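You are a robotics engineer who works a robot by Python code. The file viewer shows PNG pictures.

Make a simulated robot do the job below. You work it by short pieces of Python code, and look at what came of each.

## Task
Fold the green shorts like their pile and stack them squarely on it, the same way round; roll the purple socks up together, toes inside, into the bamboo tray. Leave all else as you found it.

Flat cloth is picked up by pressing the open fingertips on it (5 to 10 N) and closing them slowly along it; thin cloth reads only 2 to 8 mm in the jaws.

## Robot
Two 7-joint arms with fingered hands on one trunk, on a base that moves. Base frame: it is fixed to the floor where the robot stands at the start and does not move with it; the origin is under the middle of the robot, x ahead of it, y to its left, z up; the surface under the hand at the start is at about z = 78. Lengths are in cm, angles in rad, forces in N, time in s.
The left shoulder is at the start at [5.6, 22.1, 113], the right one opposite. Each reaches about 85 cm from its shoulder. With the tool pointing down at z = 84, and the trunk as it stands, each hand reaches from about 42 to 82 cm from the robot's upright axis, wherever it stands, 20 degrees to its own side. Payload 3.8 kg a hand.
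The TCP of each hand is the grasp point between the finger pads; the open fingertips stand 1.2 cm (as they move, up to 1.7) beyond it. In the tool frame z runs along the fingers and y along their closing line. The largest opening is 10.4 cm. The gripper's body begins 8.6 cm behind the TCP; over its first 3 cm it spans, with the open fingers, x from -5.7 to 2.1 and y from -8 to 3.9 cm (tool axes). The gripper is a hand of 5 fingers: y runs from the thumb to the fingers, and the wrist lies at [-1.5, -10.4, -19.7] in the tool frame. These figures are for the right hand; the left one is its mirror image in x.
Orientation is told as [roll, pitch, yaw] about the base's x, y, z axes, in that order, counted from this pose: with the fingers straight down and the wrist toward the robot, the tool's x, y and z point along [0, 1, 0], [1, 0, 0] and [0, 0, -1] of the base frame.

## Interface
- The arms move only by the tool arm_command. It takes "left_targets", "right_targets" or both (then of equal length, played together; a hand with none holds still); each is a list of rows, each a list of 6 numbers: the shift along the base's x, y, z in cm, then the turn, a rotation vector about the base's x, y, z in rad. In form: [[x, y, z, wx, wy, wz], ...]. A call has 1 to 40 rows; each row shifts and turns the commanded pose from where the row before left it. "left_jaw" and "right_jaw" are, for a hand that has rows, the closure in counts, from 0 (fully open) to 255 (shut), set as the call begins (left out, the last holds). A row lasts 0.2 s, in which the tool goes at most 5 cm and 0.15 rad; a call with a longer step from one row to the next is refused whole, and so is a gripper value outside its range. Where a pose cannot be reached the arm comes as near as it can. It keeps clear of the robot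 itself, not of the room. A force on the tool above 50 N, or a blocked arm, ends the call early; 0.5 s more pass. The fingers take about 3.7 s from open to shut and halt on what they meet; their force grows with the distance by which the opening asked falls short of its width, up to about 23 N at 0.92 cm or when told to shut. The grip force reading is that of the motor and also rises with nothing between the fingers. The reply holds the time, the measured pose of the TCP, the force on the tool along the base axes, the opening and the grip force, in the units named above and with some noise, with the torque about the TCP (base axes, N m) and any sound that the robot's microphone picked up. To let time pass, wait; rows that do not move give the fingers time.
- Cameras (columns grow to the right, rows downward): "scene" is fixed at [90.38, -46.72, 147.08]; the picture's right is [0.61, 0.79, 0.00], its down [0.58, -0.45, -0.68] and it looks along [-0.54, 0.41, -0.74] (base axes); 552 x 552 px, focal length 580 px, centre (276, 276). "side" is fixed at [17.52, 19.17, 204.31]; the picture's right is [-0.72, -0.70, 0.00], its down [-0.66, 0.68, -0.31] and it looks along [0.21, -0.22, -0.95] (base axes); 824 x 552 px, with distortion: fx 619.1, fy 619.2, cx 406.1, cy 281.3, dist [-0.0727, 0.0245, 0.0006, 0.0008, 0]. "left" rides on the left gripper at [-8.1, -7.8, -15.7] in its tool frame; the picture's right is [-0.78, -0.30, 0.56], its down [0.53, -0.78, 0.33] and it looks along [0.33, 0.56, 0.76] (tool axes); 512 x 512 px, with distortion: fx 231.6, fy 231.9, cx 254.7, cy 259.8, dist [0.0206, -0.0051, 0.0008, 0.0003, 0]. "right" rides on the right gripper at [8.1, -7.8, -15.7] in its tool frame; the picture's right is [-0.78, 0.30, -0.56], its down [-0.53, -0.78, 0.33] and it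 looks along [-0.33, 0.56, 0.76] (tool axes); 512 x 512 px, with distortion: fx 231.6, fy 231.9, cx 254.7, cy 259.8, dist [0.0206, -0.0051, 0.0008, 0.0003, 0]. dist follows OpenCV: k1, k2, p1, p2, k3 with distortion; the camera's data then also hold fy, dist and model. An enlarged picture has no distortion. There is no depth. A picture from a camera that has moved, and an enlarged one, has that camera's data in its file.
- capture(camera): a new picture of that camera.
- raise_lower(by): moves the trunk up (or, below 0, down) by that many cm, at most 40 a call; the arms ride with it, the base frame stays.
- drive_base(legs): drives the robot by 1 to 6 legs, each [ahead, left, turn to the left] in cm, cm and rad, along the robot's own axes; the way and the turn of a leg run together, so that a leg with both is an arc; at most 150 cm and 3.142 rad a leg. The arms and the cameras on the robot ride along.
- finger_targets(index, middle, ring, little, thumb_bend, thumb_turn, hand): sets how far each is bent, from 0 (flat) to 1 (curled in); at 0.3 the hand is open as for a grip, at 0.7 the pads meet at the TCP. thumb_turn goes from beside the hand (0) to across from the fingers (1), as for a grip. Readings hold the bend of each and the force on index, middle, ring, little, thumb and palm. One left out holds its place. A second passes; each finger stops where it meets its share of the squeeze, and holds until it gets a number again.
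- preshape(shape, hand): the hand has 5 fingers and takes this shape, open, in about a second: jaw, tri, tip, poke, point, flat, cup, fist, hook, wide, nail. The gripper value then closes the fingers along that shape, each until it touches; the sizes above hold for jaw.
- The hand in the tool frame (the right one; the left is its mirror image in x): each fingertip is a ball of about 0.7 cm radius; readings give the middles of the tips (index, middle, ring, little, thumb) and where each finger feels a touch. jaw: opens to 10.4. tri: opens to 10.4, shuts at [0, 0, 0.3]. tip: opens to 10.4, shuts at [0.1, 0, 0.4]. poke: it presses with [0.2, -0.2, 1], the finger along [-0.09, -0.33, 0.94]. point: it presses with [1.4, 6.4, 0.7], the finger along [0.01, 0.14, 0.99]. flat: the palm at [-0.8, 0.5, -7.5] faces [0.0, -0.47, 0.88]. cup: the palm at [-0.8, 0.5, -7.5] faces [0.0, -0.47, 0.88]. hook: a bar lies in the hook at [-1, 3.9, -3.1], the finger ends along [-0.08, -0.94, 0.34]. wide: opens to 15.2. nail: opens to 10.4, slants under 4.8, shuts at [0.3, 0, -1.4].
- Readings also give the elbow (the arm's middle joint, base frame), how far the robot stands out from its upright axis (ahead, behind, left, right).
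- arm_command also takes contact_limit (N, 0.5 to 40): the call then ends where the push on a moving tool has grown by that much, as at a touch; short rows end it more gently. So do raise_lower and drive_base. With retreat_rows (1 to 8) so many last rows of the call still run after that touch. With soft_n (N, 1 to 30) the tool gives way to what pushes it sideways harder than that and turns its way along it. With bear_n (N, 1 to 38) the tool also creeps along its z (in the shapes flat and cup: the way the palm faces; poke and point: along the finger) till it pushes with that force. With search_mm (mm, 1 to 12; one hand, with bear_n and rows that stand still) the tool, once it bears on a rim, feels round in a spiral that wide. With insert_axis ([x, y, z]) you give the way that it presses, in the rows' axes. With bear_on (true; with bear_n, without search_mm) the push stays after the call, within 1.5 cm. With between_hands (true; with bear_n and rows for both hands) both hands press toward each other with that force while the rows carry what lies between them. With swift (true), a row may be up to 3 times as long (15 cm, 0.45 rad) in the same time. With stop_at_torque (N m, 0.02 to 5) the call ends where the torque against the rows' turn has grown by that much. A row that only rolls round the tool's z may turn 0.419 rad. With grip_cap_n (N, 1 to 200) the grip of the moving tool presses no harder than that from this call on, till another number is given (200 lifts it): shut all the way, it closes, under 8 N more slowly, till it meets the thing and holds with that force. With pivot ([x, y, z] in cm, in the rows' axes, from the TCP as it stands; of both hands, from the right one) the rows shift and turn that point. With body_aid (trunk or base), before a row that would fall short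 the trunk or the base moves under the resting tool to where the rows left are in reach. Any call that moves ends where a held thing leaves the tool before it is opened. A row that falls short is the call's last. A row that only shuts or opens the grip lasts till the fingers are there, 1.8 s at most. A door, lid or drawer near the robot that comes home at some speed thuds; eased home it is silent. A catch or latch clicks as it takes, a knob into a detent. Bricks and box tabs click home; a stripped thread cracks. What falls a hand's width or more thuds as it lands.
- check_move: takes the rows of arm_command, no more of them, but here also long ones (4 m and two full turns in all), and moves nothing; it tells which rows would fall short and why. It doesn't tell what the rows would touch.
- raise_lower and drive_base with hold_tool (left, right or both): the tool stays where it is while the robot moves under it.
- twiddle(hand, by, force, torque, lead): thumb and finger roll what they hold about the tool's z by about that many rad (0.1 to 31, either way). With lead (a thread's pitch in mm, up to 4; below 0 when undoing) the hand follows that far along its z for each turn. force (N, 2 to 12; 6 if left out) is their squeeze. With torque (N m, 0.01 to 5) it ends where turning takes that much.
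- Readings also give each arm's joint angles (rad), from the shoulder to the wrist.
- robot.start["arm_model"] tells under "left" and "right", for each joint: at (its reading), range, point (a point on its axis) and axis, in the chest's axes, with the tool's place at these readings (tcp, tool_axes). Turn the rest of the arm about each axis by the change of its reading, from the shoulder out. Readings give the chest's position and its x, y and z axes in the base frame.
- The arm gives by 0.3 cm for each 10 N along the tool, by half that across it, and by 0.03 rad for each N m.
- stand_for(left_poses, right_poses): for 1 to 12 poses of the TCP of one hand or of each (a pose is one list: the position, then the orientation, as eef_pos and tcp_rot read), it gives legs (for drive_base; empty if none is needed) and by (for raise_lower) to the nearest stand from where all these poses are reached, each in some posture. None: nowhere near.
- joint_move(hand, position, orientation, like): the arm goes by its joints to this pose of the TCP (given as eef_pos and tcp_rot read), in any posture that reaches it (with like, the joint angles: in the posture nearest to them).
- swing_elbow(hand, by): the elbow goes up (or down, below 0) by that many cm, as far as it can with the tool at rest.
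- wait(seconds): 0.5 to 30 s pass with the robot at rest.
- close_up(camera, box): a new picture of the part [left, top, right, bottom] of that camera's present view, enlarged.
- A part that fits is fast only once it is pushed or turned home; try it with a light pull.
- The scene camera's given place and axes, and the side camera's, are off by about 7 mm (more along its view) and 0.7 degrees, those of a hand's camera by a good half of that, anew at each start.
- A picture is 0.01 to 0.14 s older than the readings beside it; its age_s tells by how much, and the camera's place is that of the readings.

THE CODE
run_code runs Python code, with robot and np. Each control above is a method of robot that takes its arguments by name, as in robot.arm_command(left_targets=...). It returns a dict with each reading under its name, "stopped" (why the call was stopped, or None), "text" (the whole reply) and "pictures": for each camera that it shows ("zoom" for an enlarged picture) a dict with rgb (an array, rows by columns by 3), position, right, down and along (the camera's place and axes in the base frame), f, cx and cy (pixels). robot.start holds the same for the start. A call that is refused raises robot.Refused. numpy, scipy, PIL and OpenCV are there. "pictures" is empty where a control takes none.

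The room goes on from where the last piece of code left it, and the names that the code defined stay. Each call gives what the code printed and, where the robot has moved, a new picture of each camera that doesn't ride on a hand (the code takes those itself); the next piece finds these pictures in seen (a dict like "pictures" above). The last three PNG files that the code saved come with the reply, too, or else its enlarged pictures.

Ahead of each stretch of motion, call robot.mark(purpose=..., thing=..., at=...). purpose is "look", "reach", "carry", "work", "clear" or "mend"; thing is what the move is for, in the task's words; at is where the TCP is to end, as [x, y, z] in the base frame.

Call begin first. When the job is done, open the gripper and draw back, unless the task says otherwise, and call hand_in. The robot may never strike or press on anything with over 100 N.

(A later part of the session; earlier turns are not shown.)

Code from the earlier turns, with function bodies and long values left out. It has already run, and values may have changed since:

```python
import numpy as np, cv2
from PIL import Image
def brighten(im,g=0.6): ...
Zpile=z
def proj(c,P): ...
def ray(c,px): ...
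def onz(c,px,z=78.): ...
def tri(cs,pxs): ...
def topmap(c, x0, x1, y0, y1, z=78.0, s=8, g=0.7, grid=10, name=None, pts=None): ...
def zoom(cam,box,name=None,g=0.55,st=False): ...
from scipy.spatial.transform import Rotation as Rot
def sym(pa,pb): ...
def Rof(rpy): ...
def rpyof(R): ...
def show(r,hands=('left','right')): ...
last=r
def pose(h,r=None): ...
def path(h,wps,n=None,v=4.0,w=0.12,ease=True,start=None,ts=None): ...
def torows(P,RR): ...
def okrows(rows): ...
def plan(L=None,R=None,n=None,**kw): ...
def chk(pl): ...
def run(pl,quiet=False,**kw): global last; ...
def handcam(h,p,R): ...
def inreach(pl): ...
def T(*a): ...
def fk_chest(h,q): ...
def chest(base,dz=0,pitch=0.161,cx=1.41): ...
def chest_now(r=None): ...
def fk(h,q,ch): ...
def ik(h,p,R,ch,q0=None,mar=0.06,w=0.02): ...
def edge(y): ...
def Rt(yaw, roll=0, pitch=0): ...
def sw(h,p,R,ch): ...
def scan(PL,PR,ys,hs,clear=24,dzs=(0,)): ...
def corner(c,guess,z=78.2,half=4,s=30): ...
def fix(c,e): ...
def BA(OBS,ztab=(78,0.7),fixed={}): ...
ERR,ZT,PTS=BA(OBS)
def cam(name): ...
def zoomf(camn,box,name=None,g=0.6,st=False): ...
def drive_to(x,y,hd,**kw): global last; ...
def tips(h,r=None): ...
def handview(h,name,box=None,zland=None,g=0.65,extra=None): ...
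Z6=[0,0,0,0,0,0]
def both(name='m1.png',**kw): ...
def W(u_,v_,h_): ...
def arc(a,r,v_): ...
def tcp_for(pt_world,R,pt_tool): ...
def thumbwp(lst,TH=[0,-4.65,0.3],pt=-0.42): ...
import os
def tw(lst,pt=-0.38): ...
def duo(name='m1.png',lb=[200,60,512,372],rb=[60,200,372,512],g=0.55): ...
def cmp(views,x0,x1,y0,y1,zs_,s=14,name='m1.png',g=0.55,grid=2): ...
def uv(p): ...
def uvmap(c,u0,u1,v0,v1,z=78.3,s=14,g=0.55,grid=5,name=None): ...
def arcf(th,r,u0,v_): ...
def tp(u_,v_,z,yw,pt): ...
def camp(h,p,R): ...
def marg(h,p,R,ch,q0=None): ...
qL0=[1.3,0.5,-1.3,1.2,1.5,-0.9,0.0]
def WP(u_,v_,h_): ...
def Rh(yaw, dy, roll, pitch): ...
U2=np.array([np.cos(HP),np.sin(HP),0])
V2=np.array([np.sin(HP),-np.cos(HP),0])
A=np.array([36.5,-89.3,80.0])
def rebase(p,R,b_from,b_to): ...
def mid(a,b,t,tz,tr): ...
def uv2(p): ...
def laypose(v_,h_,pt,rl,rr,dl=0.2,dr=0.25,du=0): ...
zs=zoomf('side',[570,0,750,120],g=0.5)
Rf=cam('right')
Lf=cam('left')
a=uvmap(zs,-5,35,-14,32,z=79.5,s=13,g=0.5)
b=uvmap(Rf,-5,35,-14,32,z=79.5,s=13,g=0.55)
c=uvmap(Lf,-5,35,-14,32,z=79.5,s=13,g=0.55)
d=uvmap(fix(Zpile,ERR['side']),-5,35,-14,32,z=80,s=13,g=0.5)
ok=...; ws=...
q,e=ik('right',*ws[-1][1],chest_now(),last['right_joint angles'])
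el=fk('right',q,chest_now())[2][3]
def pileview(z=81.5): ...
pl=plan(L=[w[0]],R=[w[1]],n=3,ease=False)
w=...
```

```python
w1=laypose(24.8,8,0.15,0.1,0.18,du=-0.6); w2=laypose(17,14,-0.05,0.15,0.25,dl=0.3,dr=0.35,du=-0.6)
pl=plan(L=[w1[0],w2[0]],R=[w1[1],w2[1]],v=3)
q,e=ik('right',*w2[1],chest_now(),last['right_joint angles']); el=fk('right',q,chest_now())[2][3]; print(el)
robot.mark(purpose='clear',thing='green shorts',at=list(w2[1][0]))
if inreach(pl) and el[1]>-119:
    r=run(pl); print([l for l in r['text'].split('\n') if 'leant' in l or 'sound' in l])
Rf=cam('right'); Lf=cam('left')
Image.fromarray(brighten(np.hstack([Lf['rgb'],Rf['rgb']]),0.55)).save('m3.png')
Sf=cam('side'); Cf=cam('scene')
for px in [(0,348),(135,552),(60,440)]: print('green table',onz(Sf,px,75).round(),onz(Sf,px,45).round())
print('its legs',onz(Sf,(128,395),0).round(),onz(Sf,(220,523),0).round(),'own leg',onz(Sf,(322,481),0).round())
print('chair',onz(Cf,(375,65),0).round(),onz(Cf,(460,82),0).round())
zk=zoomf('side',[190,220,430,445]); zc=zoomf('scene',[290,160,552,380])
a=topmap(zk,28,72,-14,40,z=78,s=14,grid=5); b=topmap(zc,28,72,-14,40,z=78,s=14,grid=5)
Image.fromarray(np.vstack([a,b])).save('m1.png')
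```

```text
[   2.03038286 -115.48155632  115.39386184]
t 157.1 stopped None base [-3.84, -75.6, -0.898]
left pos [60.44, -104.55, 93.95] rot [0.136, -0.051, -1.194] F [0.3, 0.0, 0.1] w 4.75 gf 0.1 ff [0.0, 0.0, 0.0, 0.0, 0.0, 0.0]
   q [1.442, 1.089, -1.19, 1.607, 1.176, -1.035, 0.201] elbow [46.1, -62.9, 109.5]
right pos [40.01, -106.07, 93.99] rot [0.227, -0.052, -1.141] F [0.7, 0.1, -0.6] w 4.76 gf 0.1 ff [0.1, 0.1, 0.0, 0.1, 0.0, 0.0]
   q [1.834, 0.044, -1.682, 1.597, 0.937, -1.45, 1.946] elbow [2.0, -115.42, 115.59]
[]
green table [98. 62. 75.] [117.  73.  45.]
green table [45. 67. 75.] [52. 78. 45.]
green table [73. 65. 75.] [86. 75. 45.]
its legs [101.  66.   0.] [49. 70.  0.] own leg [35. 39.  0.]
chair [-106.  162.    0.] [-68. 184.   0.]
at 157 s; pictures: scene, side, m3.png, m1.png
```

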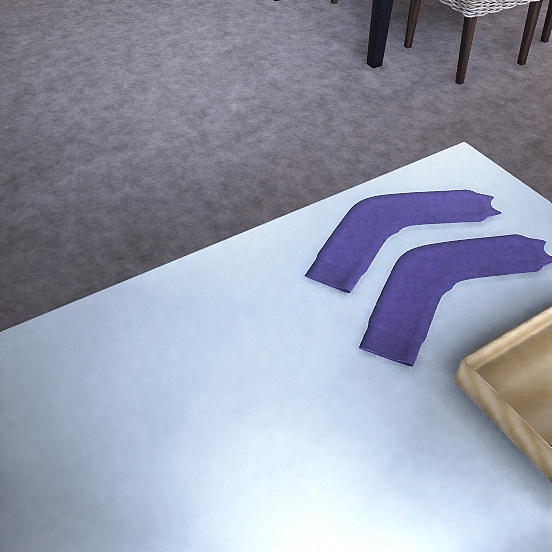

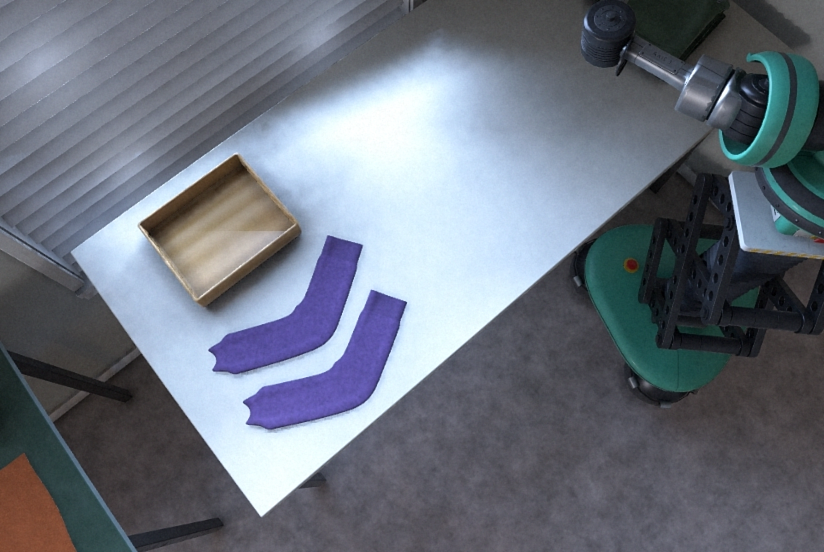

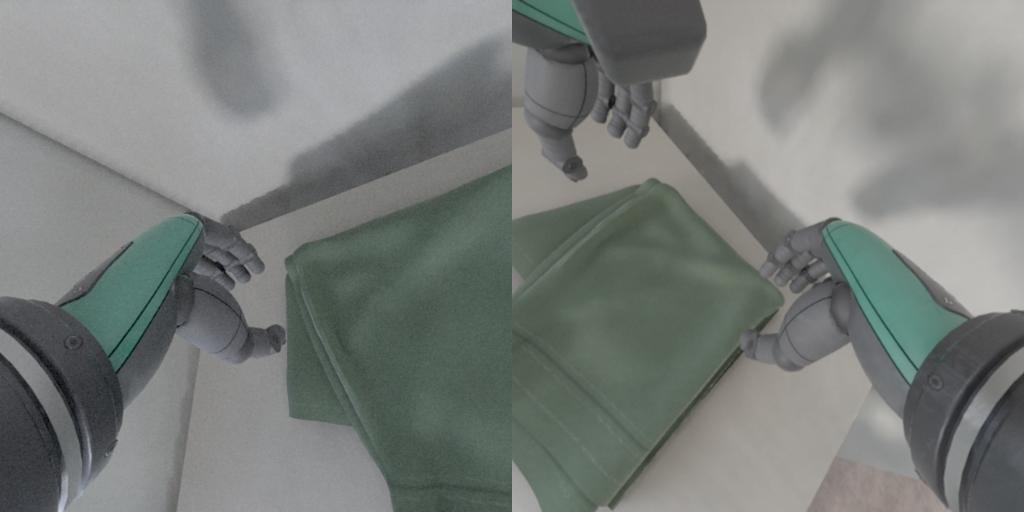

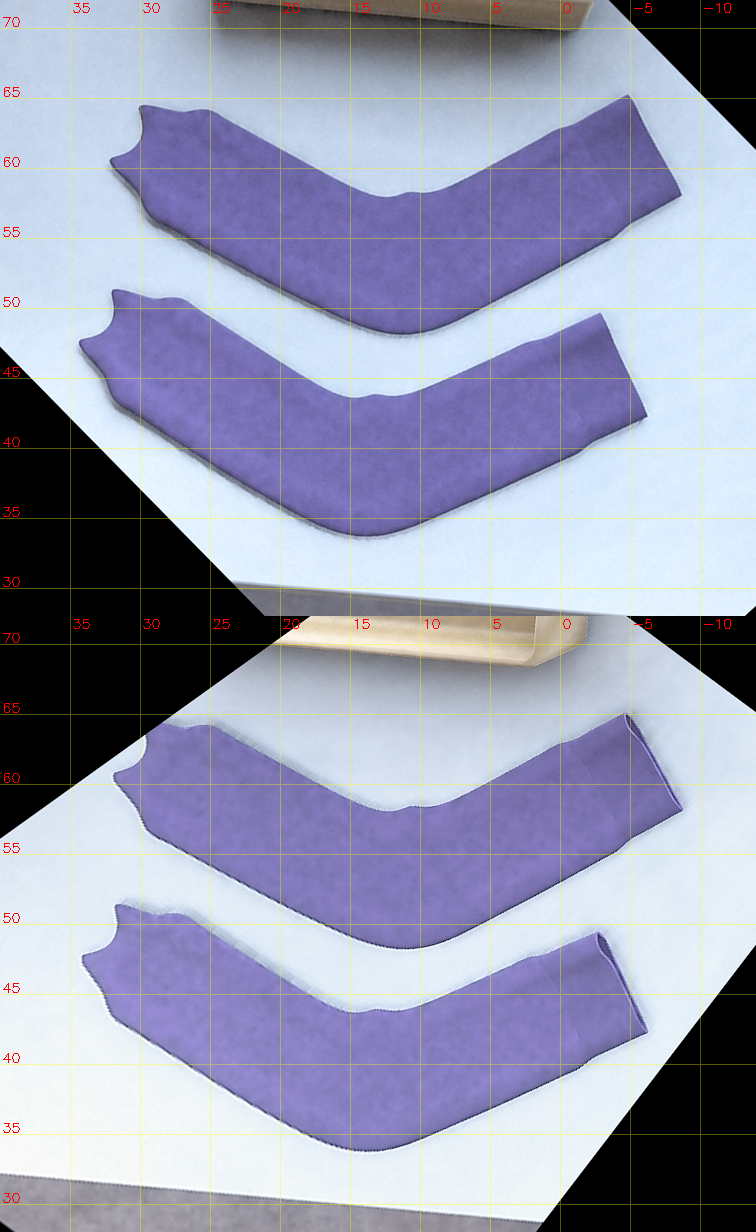

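```python
gT=np.array([60.2,26.8,79.0]); gC=np.array([60.1,-3.6,79.0])
def s2to1(p):
    Rz=Rot.from_euler('z',-0.069).as_matrix(); return Rz@(np.array(p)-[62.075,12.175,0])+[47.675,14.3,0]
print(s2to1(gT),s2to1(gC),s2to1([48.3,11.3,0]))
FT=-2.12; LG=-1.16
tests=[('left',gT,Rt(-0.49)),('right',gC,Rt(0.47)),('left',s2to1(gT)+[-9,0,12],Rt(-0.4)),('right',s2to1(gC)+[-9,0,12],Rt(0.3)),
 ('left',[47,29,79],Rt(FT)),('left',[44,25,81],Rt(FT,0,1.0)),('left',[44,25,80],Rt(FT,0,-0.6)),('left',[40,15,82],Rt(FT,0,1.1)),('left',[39,12,80],Rt(LG,0,-0.6)),('left',[45,-2,83],Rt(LG,0,1.1))]
for b in [(-9,14,-0.1),(-9,20,-0.25),(-7,22,-0.4),(-5,16,-0.3)]:
    ch=chest(b); s=''
    for h,p,R in tests:
        e,d,q=marg(h,np.array(p,float),R,ch,qL0 if h=='left' else [1.1,0.8,-1,1.7,0.6,-1.2,0.9]); s+=' %s e%.1f d%.0f |'%(h[0],e,d)
    print(b,s)
```

```text
[46.81278612 29.01947136 79.        ] [44.61708812 -1.30129562 79.        ] [33.87245128 14.37680309  0.        ]
(-9, 14, -0.1)  l e0.0 d55 | r e0.0 d59 | l e0.0 d30 | r e0.0 d32 | l e0.0 d57 | l e0.0 d48 | l e0.0 d62 | l e0.0 d50 | l e0.0 d41 | l e8.3 d73 |
(-9, 20, -0.25)  l e0.0 d53 | r e0.5 d63 | l e0.4 d28 | r e0.0 d36 | l e0.0 d54 | l e0.0 d47 | l e0.0 d58 | l e0.0 d51 | l e0.0 d39 | l e8.5 d74 |
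(-7, 22, -0.4)  l e0.0 d48 | r e1.7 d64 | l e3.7 d23 | r e0.0 d37 | l e0.0 d49 | l e0.0 d44 | l e0.0 d54 | l e0.0 d48 | l e0.0 d36 | l e6.0 d71 |
(-5, 16, -0.3)  l e0.0 d47 | r e0.0 d60 | l e4.3 d22 | r e0.0 d33 | l e0.0 d49 | l e0.0 d41 | l e0.0 d54 | l e0.0 d45 | l e0.0 d35 | l e3.8 d67 |
at 157 s; pictures: none, as the robot has not moved
```

```python
def leg(a,b):
    dth=b[2]-a[2]; d=np.array([b[0]-a[0],b[1]-a[1]]); m=a[2]+dth/2
    k=1 if abs(dth)<1e-3 else (dth/2)/np.sin(dth/2)
    return [float(k*(d[0]*np.cos(m)+d[1]*np.sin(m))),float(k*(-d[0]*np.sin(m)+d[1]*np.cos(m))),float(dth)]
b0=last['robot x, y, heading']; b1=(-10,-48,b0[2]); b2=(-9,14,-0.1)
robot.mark(purpose='reach',thing='purple socks',at=list(gT))
last=robot.drive_base(legs=[leg(b0,b1),leg(b1,b2)]); show(last)
print([l for l in last['text'].split('\n') if 'leant' in l or 'sound' in l or 'bump' in l])
pileview(82); os.remove('m3.png')
pl=plan(L=[(gT+[0,1,7],Rt(-0.49)),(gT+[0,0,3.2],Rt(-0.49))],R=[(gC+[-3,3,8],Rt(0.3)),(gC+[0,0,3.2],Rt(0.47))])
print(inreach(pl))
```

```text
t 163.4 stopped None base [-8.19, 15.52, -0.1]
left pos [57.16, 41.33, 94.01] rot [0.134, -0.05, -0.396] F [0.1, 0.2, 0.2] w 4.75 gf 0.0 ff [0.1, 0.0, 0.0, 0.0, 0.0, 0.0]
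   q [1.443, 1.087, -1.19, 1.604, 1.178, -1.038, 0.199] elbow [17.39, 59.99, 109.49]
right pos [44.02, 25.66, 93.99] rot [0.23, -0.054, -0.344] F [0.5, 0.4, -0.3] w 4.76 gf 0.1 ff [0.0, 0.1, 0.1, 0.0, 0.0, 0.0]
   q [1.833, 0.045, -1.682, 1.6, 0.932, -1.447, 1.95] elbow [24.21, -8.21, 115.59]
[]
True
at 163 s; pictures: scene, side, m1.png, m2.png
```

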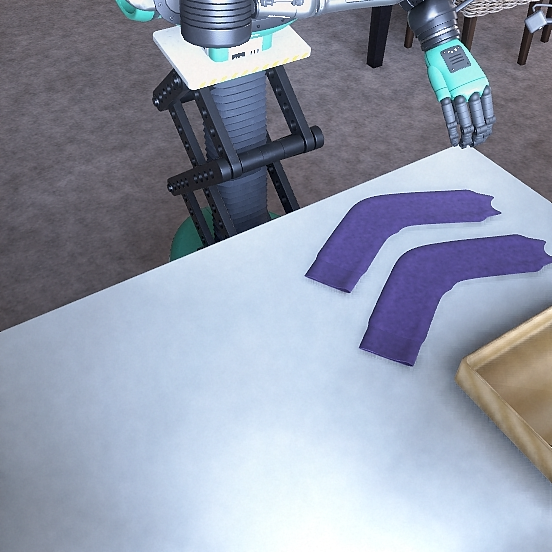

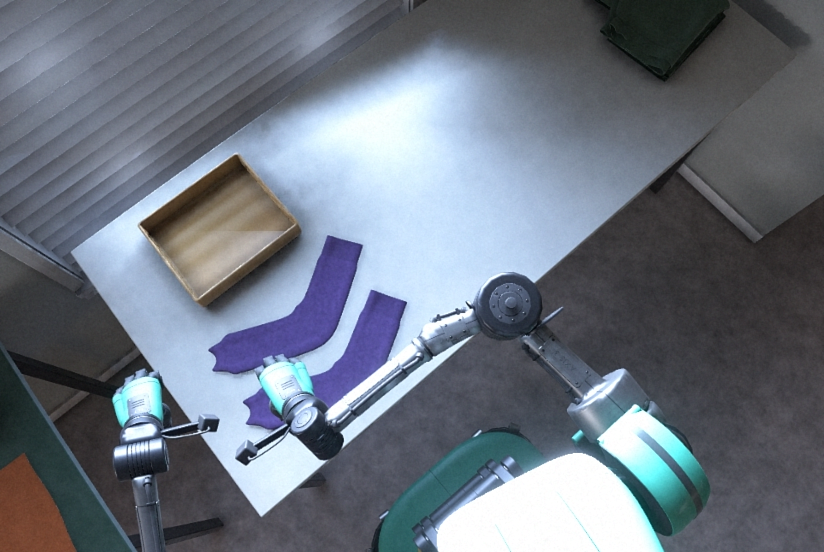

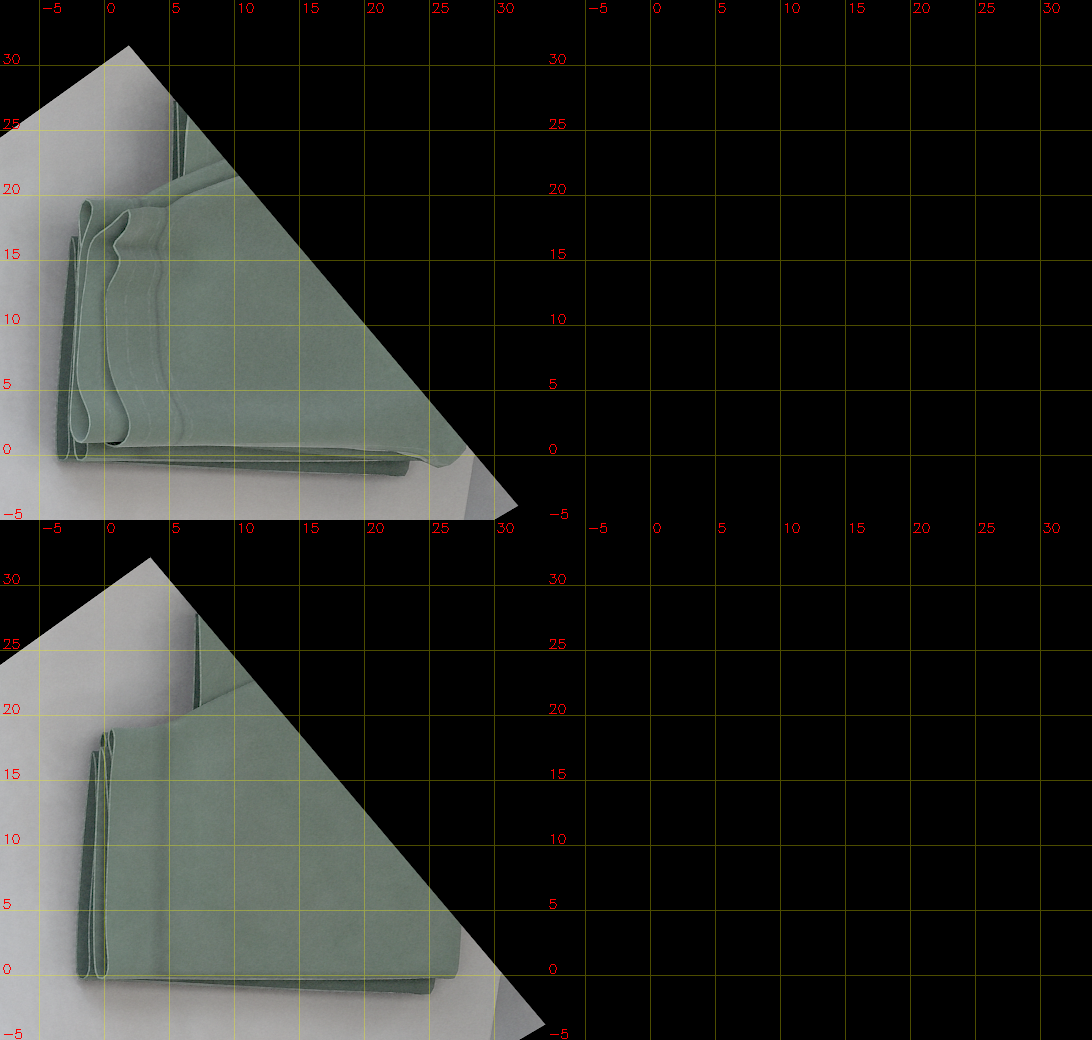

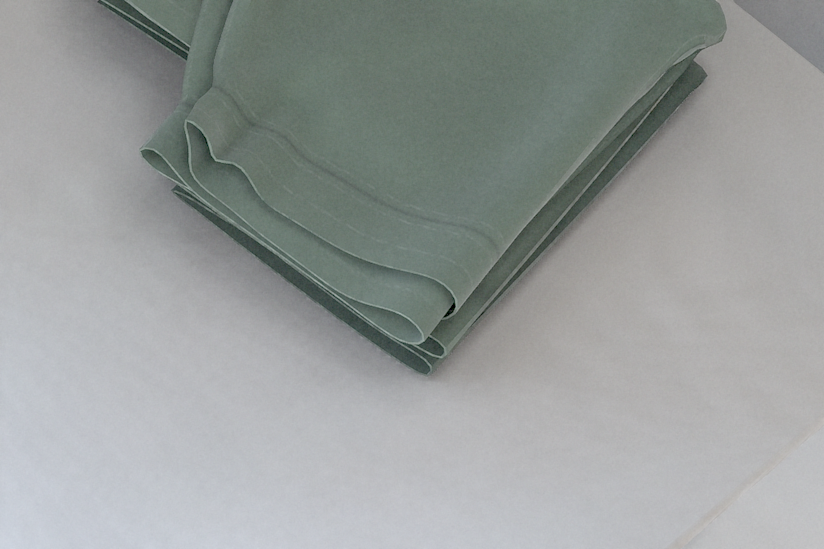

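```python
robot.mark(purpose='reach',thing='purple socks',at=list(gT))
run(pl,left_jaw=158,right_jaw=158)
both('m1.png',zland=78.1)
```

```text
t 166.5 stopped None base [-8.17, 15.5, -0.1]
left pos [60.29, 26.64, 82.11] rot [0.005, 0.0, -0.494] F [0.2, -0.8, -0.2] w 3.89 gf 0.0 ff [0.0, 0.1, 0.1, 0.1, 0.1, 0.0]
   q [1.339, 0.665, -1.272, 1.257, 1.138, -0.887, 0.204] elbow [24.0, 50.5, 104.42]
right pos [60.15, -3.72, 82.2] rot [0.003, 0.003, 0.472] F [0.3, 0.6, 0.0] w 3.99 gf 0.1 ff [0.0, 0.0, 0.0, 0.0, 0.1, 0.0]
   q [1.58, 0.461, -1.655, 0.965, 1.6, -0.73, -0.086] elbow [21.0, -20.01, 108.61]
at 166 s; pictures: scene, side, m1.png
```

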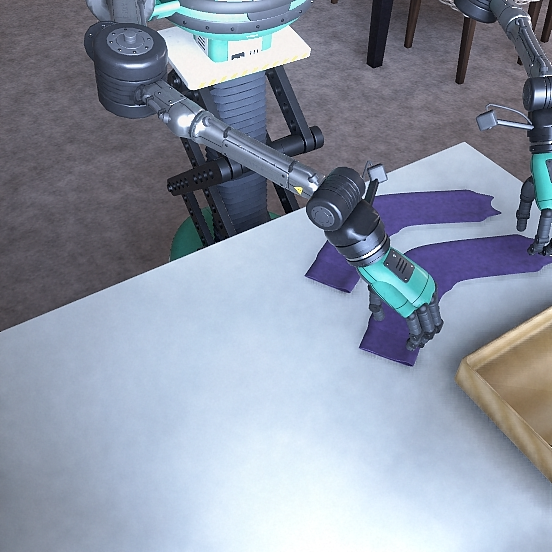

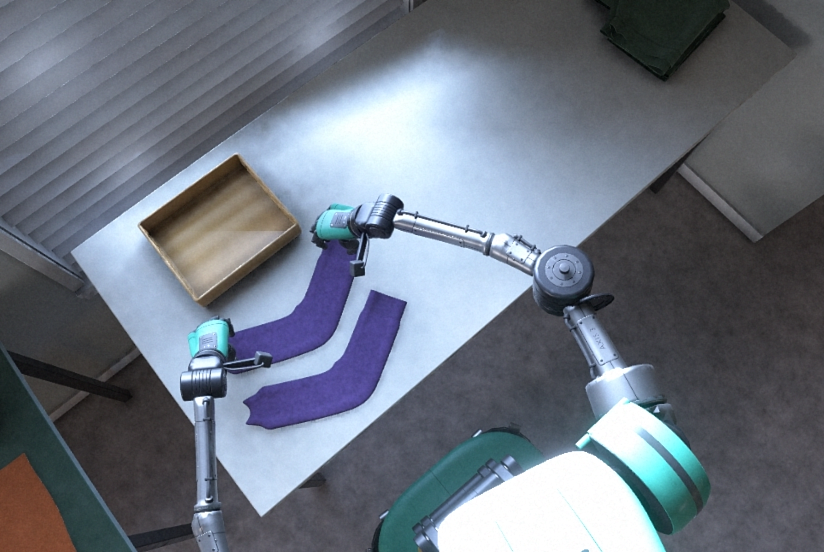

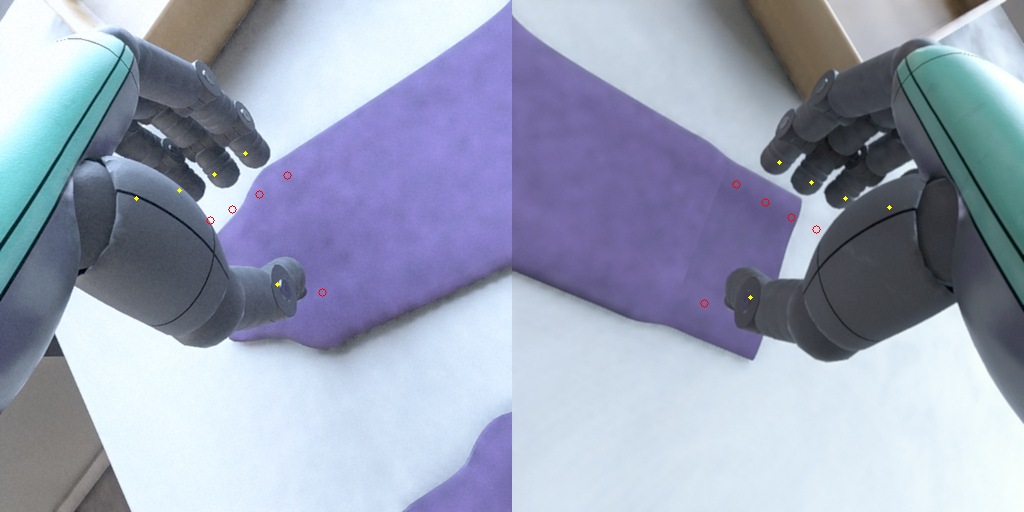

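```python
rl=[[-0.3,0.1,-1.4,0,0,0],[-0.25,0.1,-1.2,0,0,0]]+[Z6]*5; rr=[[0,0,-1.4,0,0,0],[0,0,-1.3,0,0,0]]+[Z6]*5
robot.mark(purpose='reach',thing='purple socks',at=list(gT))
run({'left_targets':rl,'right_targets':rr},bear_n=6)
run({'left_targets':[Z6]*8,'right_targets':[Z6]*8},bear_n=6,left_jaw=255,right_jaw=255)
both('m1.png')
```

```text
t 168.4 stopped None base [-8.17, 15.5, -0.1]
left pos [59.75, 26.83, 79.04] rot [0.007, -0.005, -0.494] F [0.8, 0.2, 6.8] w 3.85 gf 0.0 ff [0.0, 0.0, 0.1, 0.0, 0.0, 0.1]
   q [1.285, 0.66, -1.278, 1.239, 1.107, -0.826, 0.206] elbow [23.61, 50.31, 102.99]
right pos [60.18, -3.73, 78.72] rot [0.0, 0.004, 0.47] F [-0.4, -0.1, 7.3] w 3.85 gf 0.0 ff [0.1, 0.0, 0.0, 0.1, 0.0, 0.0]
   q [1.508, 0.419, -1.637, 0.883, 1.597, -0.684, -0.138] elbow [21.1, -18.8, 106.71]
t 171.9 stopped None base [-8.17, 15.5, -0.1]
left pos [59.7, 26.8, 79.08] rot [0.003, -0.007, -0.494] F [-0.6, 0.6, 6.4] w 0.0 gf 23.1 ff [0.1, 0.0, 0.0, 0.0, 0.0, 0.0]
   q [1.283, 0.661, -1.276, 1.244, 1.107, -0.826, 0.208] elbow [23.5, 50.41, 102.99]
right pos [60.11, -3.68, 78.74] rot [0.0, -0.002, 0.469] F [0.8, 0.5, 5.7] w 0.0 gf 23.0 ff [0.0, 0.0, 0.0, 0.0, 0.1, 0.0]
   q [1.508, 0.426, -1.637, 0.895, 1.592, -0.679, -0.131] elbow [21.01, -18.99, 106.7]
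at 172 s; pictures: scene, side, m1.png
```

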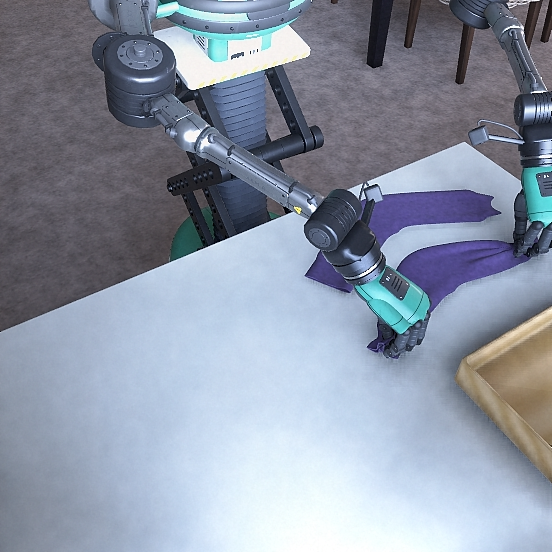

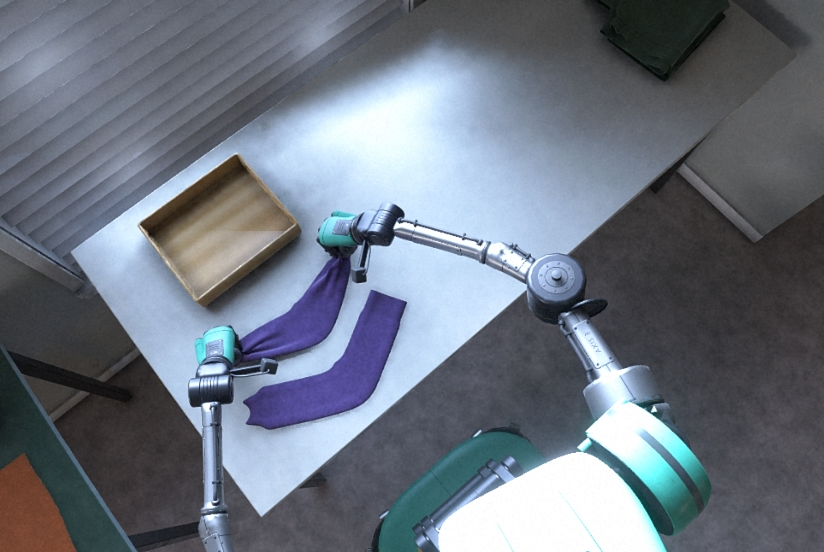

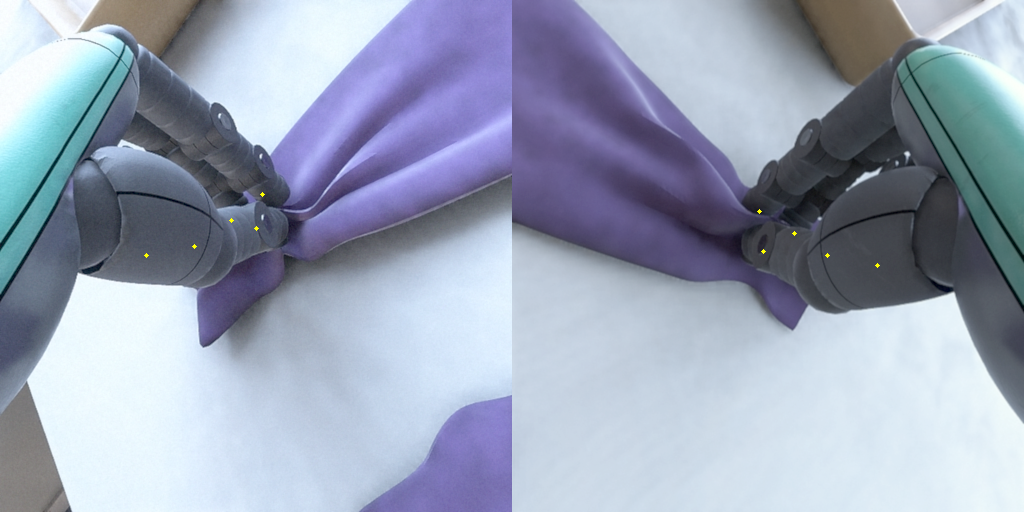

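```python
pL,RL=pose('left'); pR,RR_=pose('right')
fL=s2to1(pL); fR=s2to1(pR); Rz=Rot.from_euler('z',-0.069).as_matrix(); RfL=Rz@RL; RfR=Rz@RR_
nn=np.array([np.cos(-0.08),np.sin(-0.08),0])
L=[(pL+[-3,0.3,6.5],RL),(pL+[-11,1.2,13],RL),(fL-10*nn+[0,0,12.3],RfL)]
R=[(pR+[-3,0.3,6.5],RR_),(pR+[-12,1.3,13.3],RR_),(fR-10*nn+[0,0,12.6],RfR)]
robot.mark(purpose='carry',thing='purple socks',at=list(fL))
pl=plan(L=L,R=R,v=2.4)
if inreach(pl):
    run(pl)
    both('m1.png',box=[0,0,512,512])
    zc=zoomf('scene',[270,60,552,340],'m2.png')
```

```text
t 176.5 stopped None base [-8.17, 15.5, -0.1]
left pos [36.32, 29.91, 90.9] rot [0.005, 0.004, -0.557] F [-0.3, -0.9, -0.5] w 0.0 gf 22.6 ff [0.0, 0.0, 0.1, 0.0, 0.0, 0.1]
   q [1.253, 1.37, -1.164, 2.372, 1.107, -1.049, 0.614] elbow [10.19, 64.19, 110.19]
right pos [34.69, -0.63, 90.85] rot [0.005, 0.002, 0.401] F [0.4, 0.7, -0.4] w 0.0 gf 22.8 ff [0.0, 0.0, 0.0, 0.0, 0.0, 0.0]
   q [1.791, 1.127, -1.717, 2.3, 1.073, -1.002, 0.827] elbow [7.61, -33.51, 113.59]
at 177 s; pictures: scene, side, m1.png, m2.png
```

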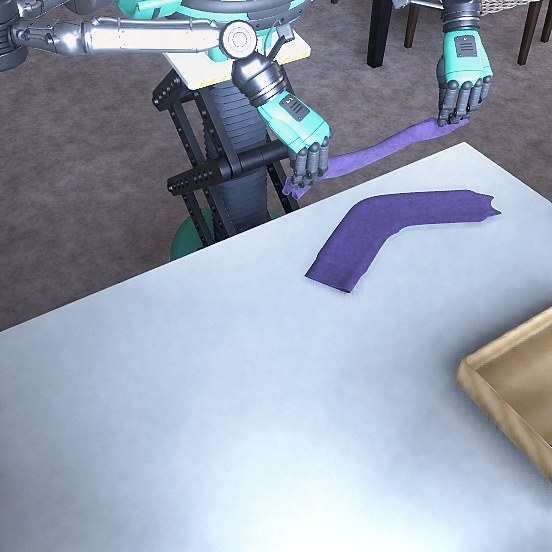

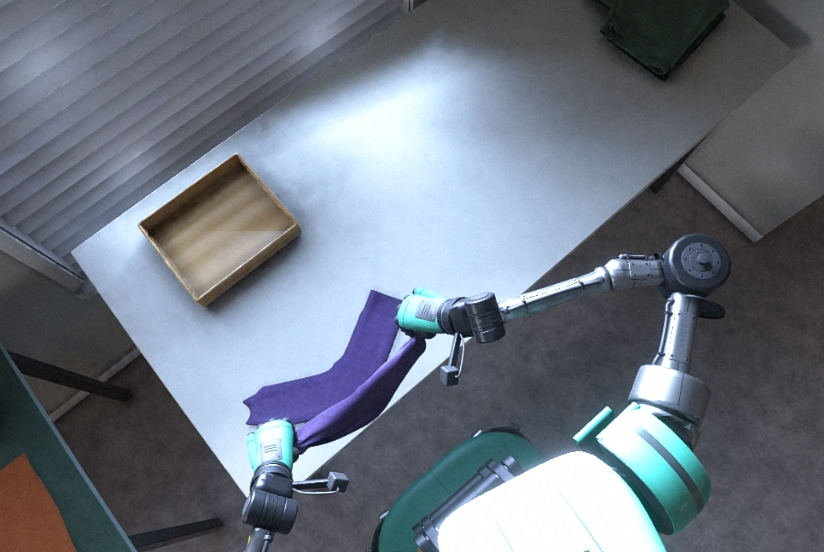

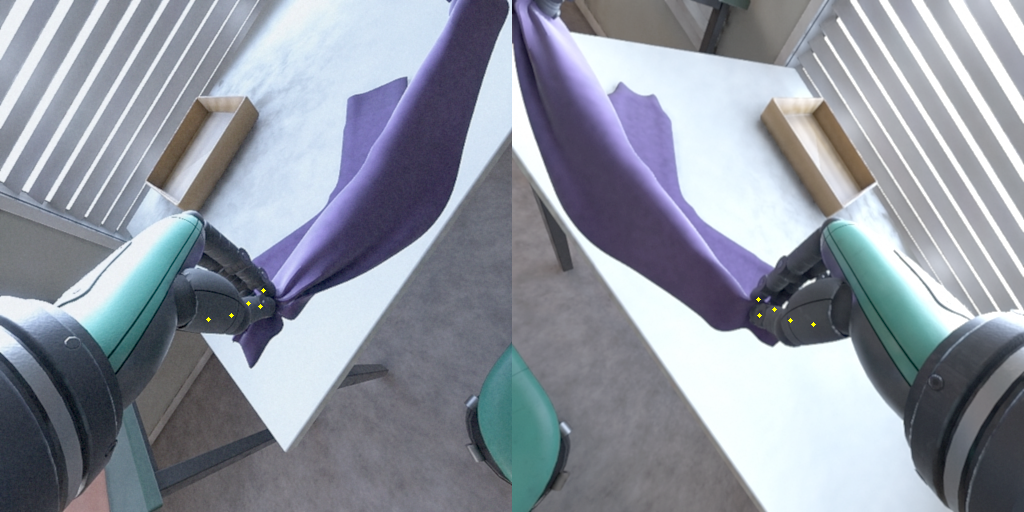

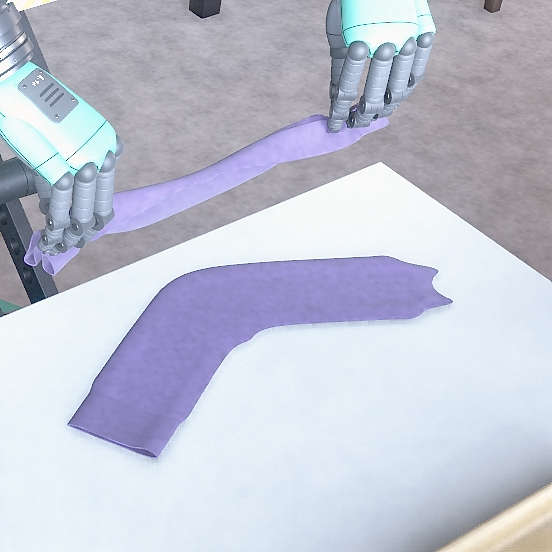

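```python
L=[(fL-4.4*nn+[0,0,8],RfL),(fL-1.4*nn+[0,0,3.9],RfL),(fL+[0,0,0.9],RfL)]
R=[(fR-4.4*nn+[0,0,8.2],RfR),(fR-1.4*nn+[0,0,4.0],RfR),(fR+[0,0,1.0],RfR)]
pl=plan(L=L,R=R,v=1.6)
robot.mark(purpose='carry',thing='purple socks',at=list(fL))
if inreach(pl):
    run(pl)
    both('m1.png',box=[0,0,512,512])
    zk2=zoomf('side',[200,250,440,460]); zc=zoomf('scene',[270,110,552,340])
    a=topmap(zk2,28,58,-12,40,z=78.3,s=14,grid=5); b=topmap(zc,28,58,-12,40,z=78.3,s=14,grid=5)
    Image.fromarray(np.vstack([a,b])).save('m2.png')
```

```text
t 179.6 stopped None base [-8.17, 15.5, -0.1]
left pos [46.28, 29.07, 79.93] rot [0.002, -0.01, -0.566] F [0.0, -0.6, 0.3] w 0.0 gf 23.1 ff [0.0, 0.0, 0.0, 0.0, 0.0, 0.1]
   q [1.162, 1.077, -1.295, 1.904, 0.962, -0.833, 0.469] elbow [16.01, 59.9, 104.79]
right pos [44.63, -1.35, 79.75] rot [-0.002, 0.0, 0.403] F [0.2, 0.4, 0.2] w 0.0 gf 23.2 ff [0.0, 0.1, 0.0, 0.0, 0.0, 0.0]
   q [1.595, 0.867, -1.794, 1.826, 0.96, -0.74, 0.735] elbow [13.7, -29.31, 109.51]
at 180 s; pictures: scene, side, m1.png, m2.png
```

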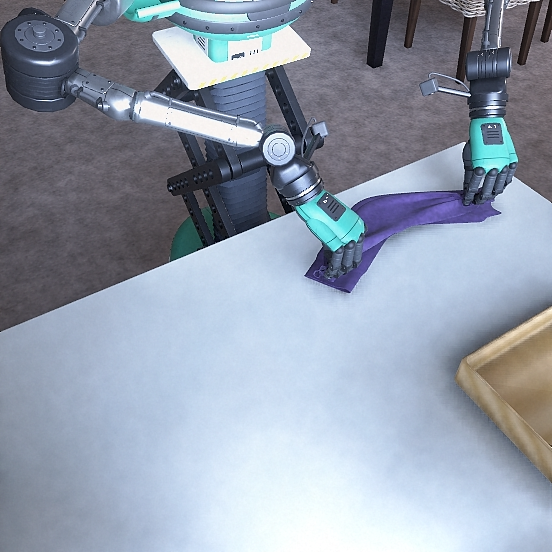

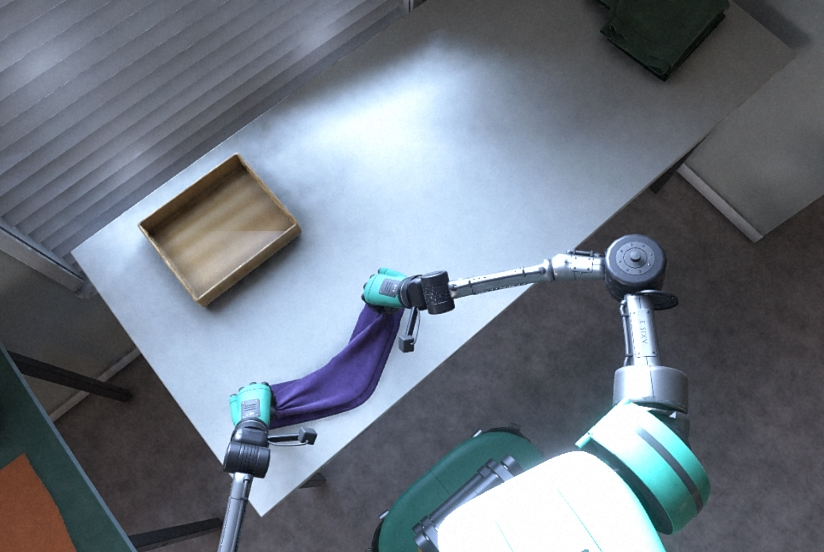

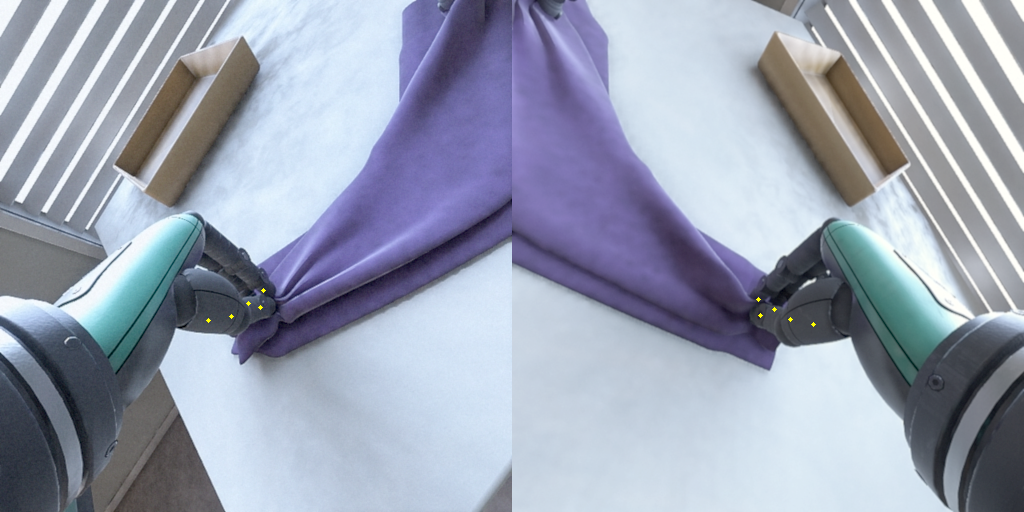

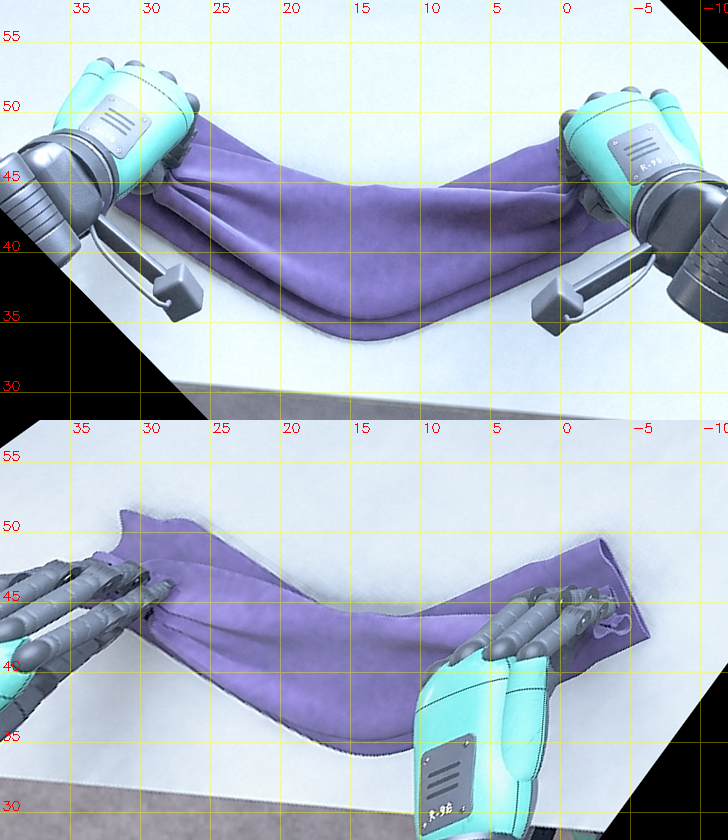

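```python
robot.mark(purpose='clear',thing='purple socks',at=list(fL+[0,0,5]))
run({'left_targets':[[0,0,-0.5,0,0,0]]+[Z6]*7,'right_targets':[[0,0,-0.6,0,0,0]]+[Z6]*7},left_jaw=150,right_jaw=150)
both('m1.png')
```

```text
t 181.4 stopped None base [-8.17, 15.5, -0.1]
left pos [46.31, 29.07, 79.45] rot [0.003, -0.01, -0.566] F [-0.1, -0.5, 0.0] w 4.22 gf 0.0 ff [0.1, 0.0, 0.1, 0.0, 0.1, 0.0]
   q [1.154, 1.073, -1.299, 1.895, 0.951, -0.824, 0.473] elbow [16.01, 59.81, 104.69]
right pos [44.64, -1.37, 79.18] rot [-0.004, -0.002, 0.403] F [0.3, 0.6, -0.4] w 4.42 gf 0.1 ff [0.1, 0.0, 0.0, 0.0, 0.0, 0.0]
   q [1.583, 0.862, -1.796, 1.817, 0.944, -0.733, 0.74] elbow [13.71, -29.3, 109.22]
at 181 s; pictures: scene, side, m1.png
```

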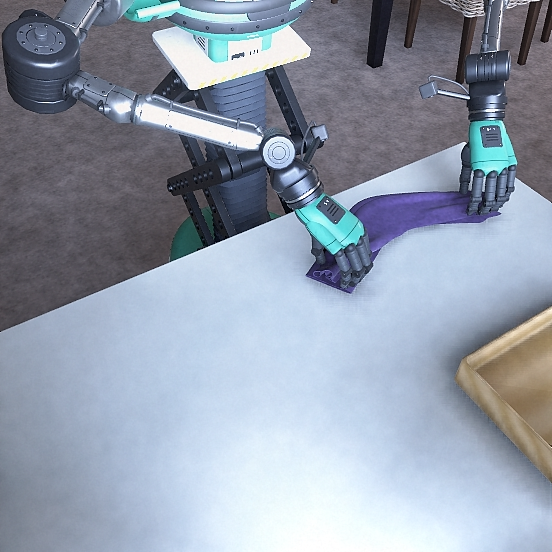

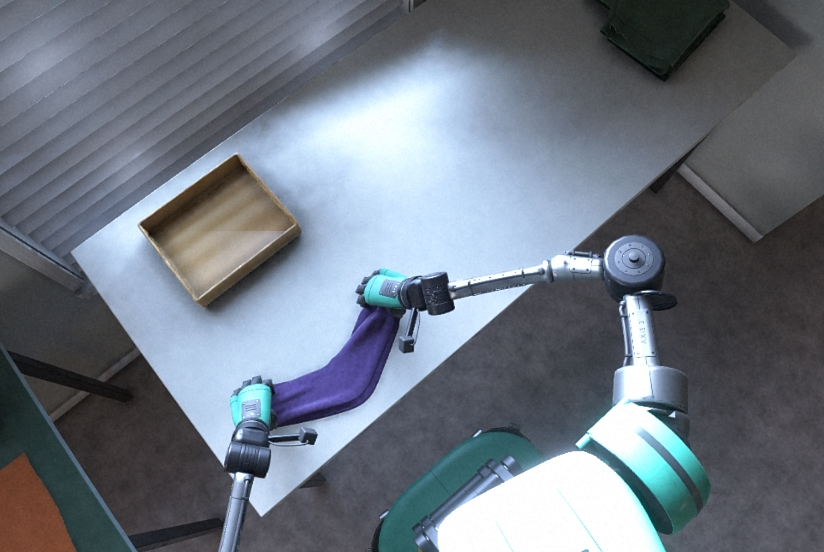

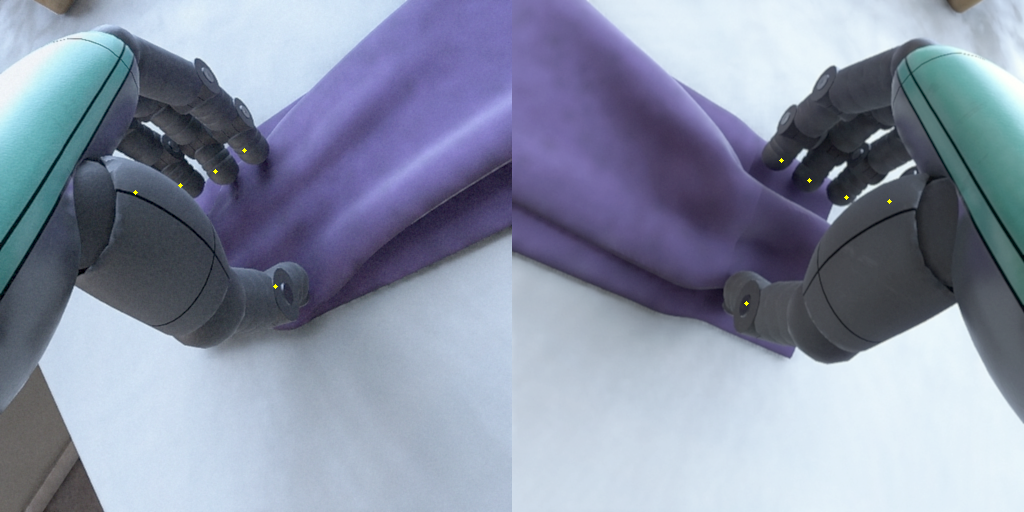

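```python
T0=np.array([49.4,33.1,77.6]); FT=-2.12; F=np.array([np.cos(FT),np.sin(FT),0]); N=np.array([-np.sin(FT),np.cos(FT),0])
def SP(s,z,n=-0.4): p=T0+s*F+n*N; p[2]=z; return p
pL,RL=pose('left'); pR,RR_=pose('right')
L=[(pL+[0,0,2.5],Rt(-0.7)),(SP(4.0,83.2),Rt(-1.5)),(SP(4.1,82),Rt(FT))]
R=[(pR+[0,0,3.5],RR_),([50,-12,90],Rt(0.9,0,-0.2))]
robot.mark(purpose='reach',thing='purple socks',at=list(SP(4.1,79.3)))
pl=plan(L=L,R=R)
if inreach(pl): run(pl,left_jaw=165)
def sockview(box=[200,250,440,460],z=78.5,lb=[130,170,420,460]):
    zk2=zoomf('side',box); zc=zoomf('scene',[290,110,552,340]); 
    a=topmap(zk2,28,58,-12,40,z=z,s=14,grid=5); b=topmap(zc,28,58,-12,40,z=z,s=14,grid=5)
    Image.fromarray(np.vstack([a,b])).save('m2.png')
    zl,c=handview('left',None,box=lb,zland=78.3)
    Rf=cam('right'); u=proj(Rf,pose('left')[0]); u=np.clip(u,70,442); zr=zoomf('right',[u[0]-70,u[1]-70,u[0]+70,u[1]+70])
    Image.fromarray(np.hstack([c,brighten(zr['rgb'],0.65)])).save('m1.png'); return zk2,zc,zl,zr
vw=sockview()
```

```text
t 182.4 stopped stopped in row 3 (left hand): the held thing left the tool; the commanded pose is now the measured one base [-8.17, 15.5, -0.1]
left pos [46.29, 29.07, 82.06] rot [0.0, -0.002, -0.743] F [0.0, -0.5, -0.4] w 3.43 gf 0.0 ff [0.1, 0.0, 0.0, 0.0, 0.0, 0.0]
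   q [1.215, 1.091, -1.279, 1.871, 1.204, -0.833, 0.155] elbow [16.11, 60.09, 105.7]
right pos [44.64, -1.44, 81.79] rot [-0.004, -0.002, 0.401] F [0.3, 0.4, -0.6] w 4.42 gf 0.0 ff [0.1, 0.1, 0.1, 0.0, 0.0, 0.0]
   q [1.658, 0.881, -1.808, 1.854, 1.007, -0.763, 0.726] elbow [13.58, -29.6, 110.59]
at 182 s; pictures: scene, side, m2.png, m1.png
```

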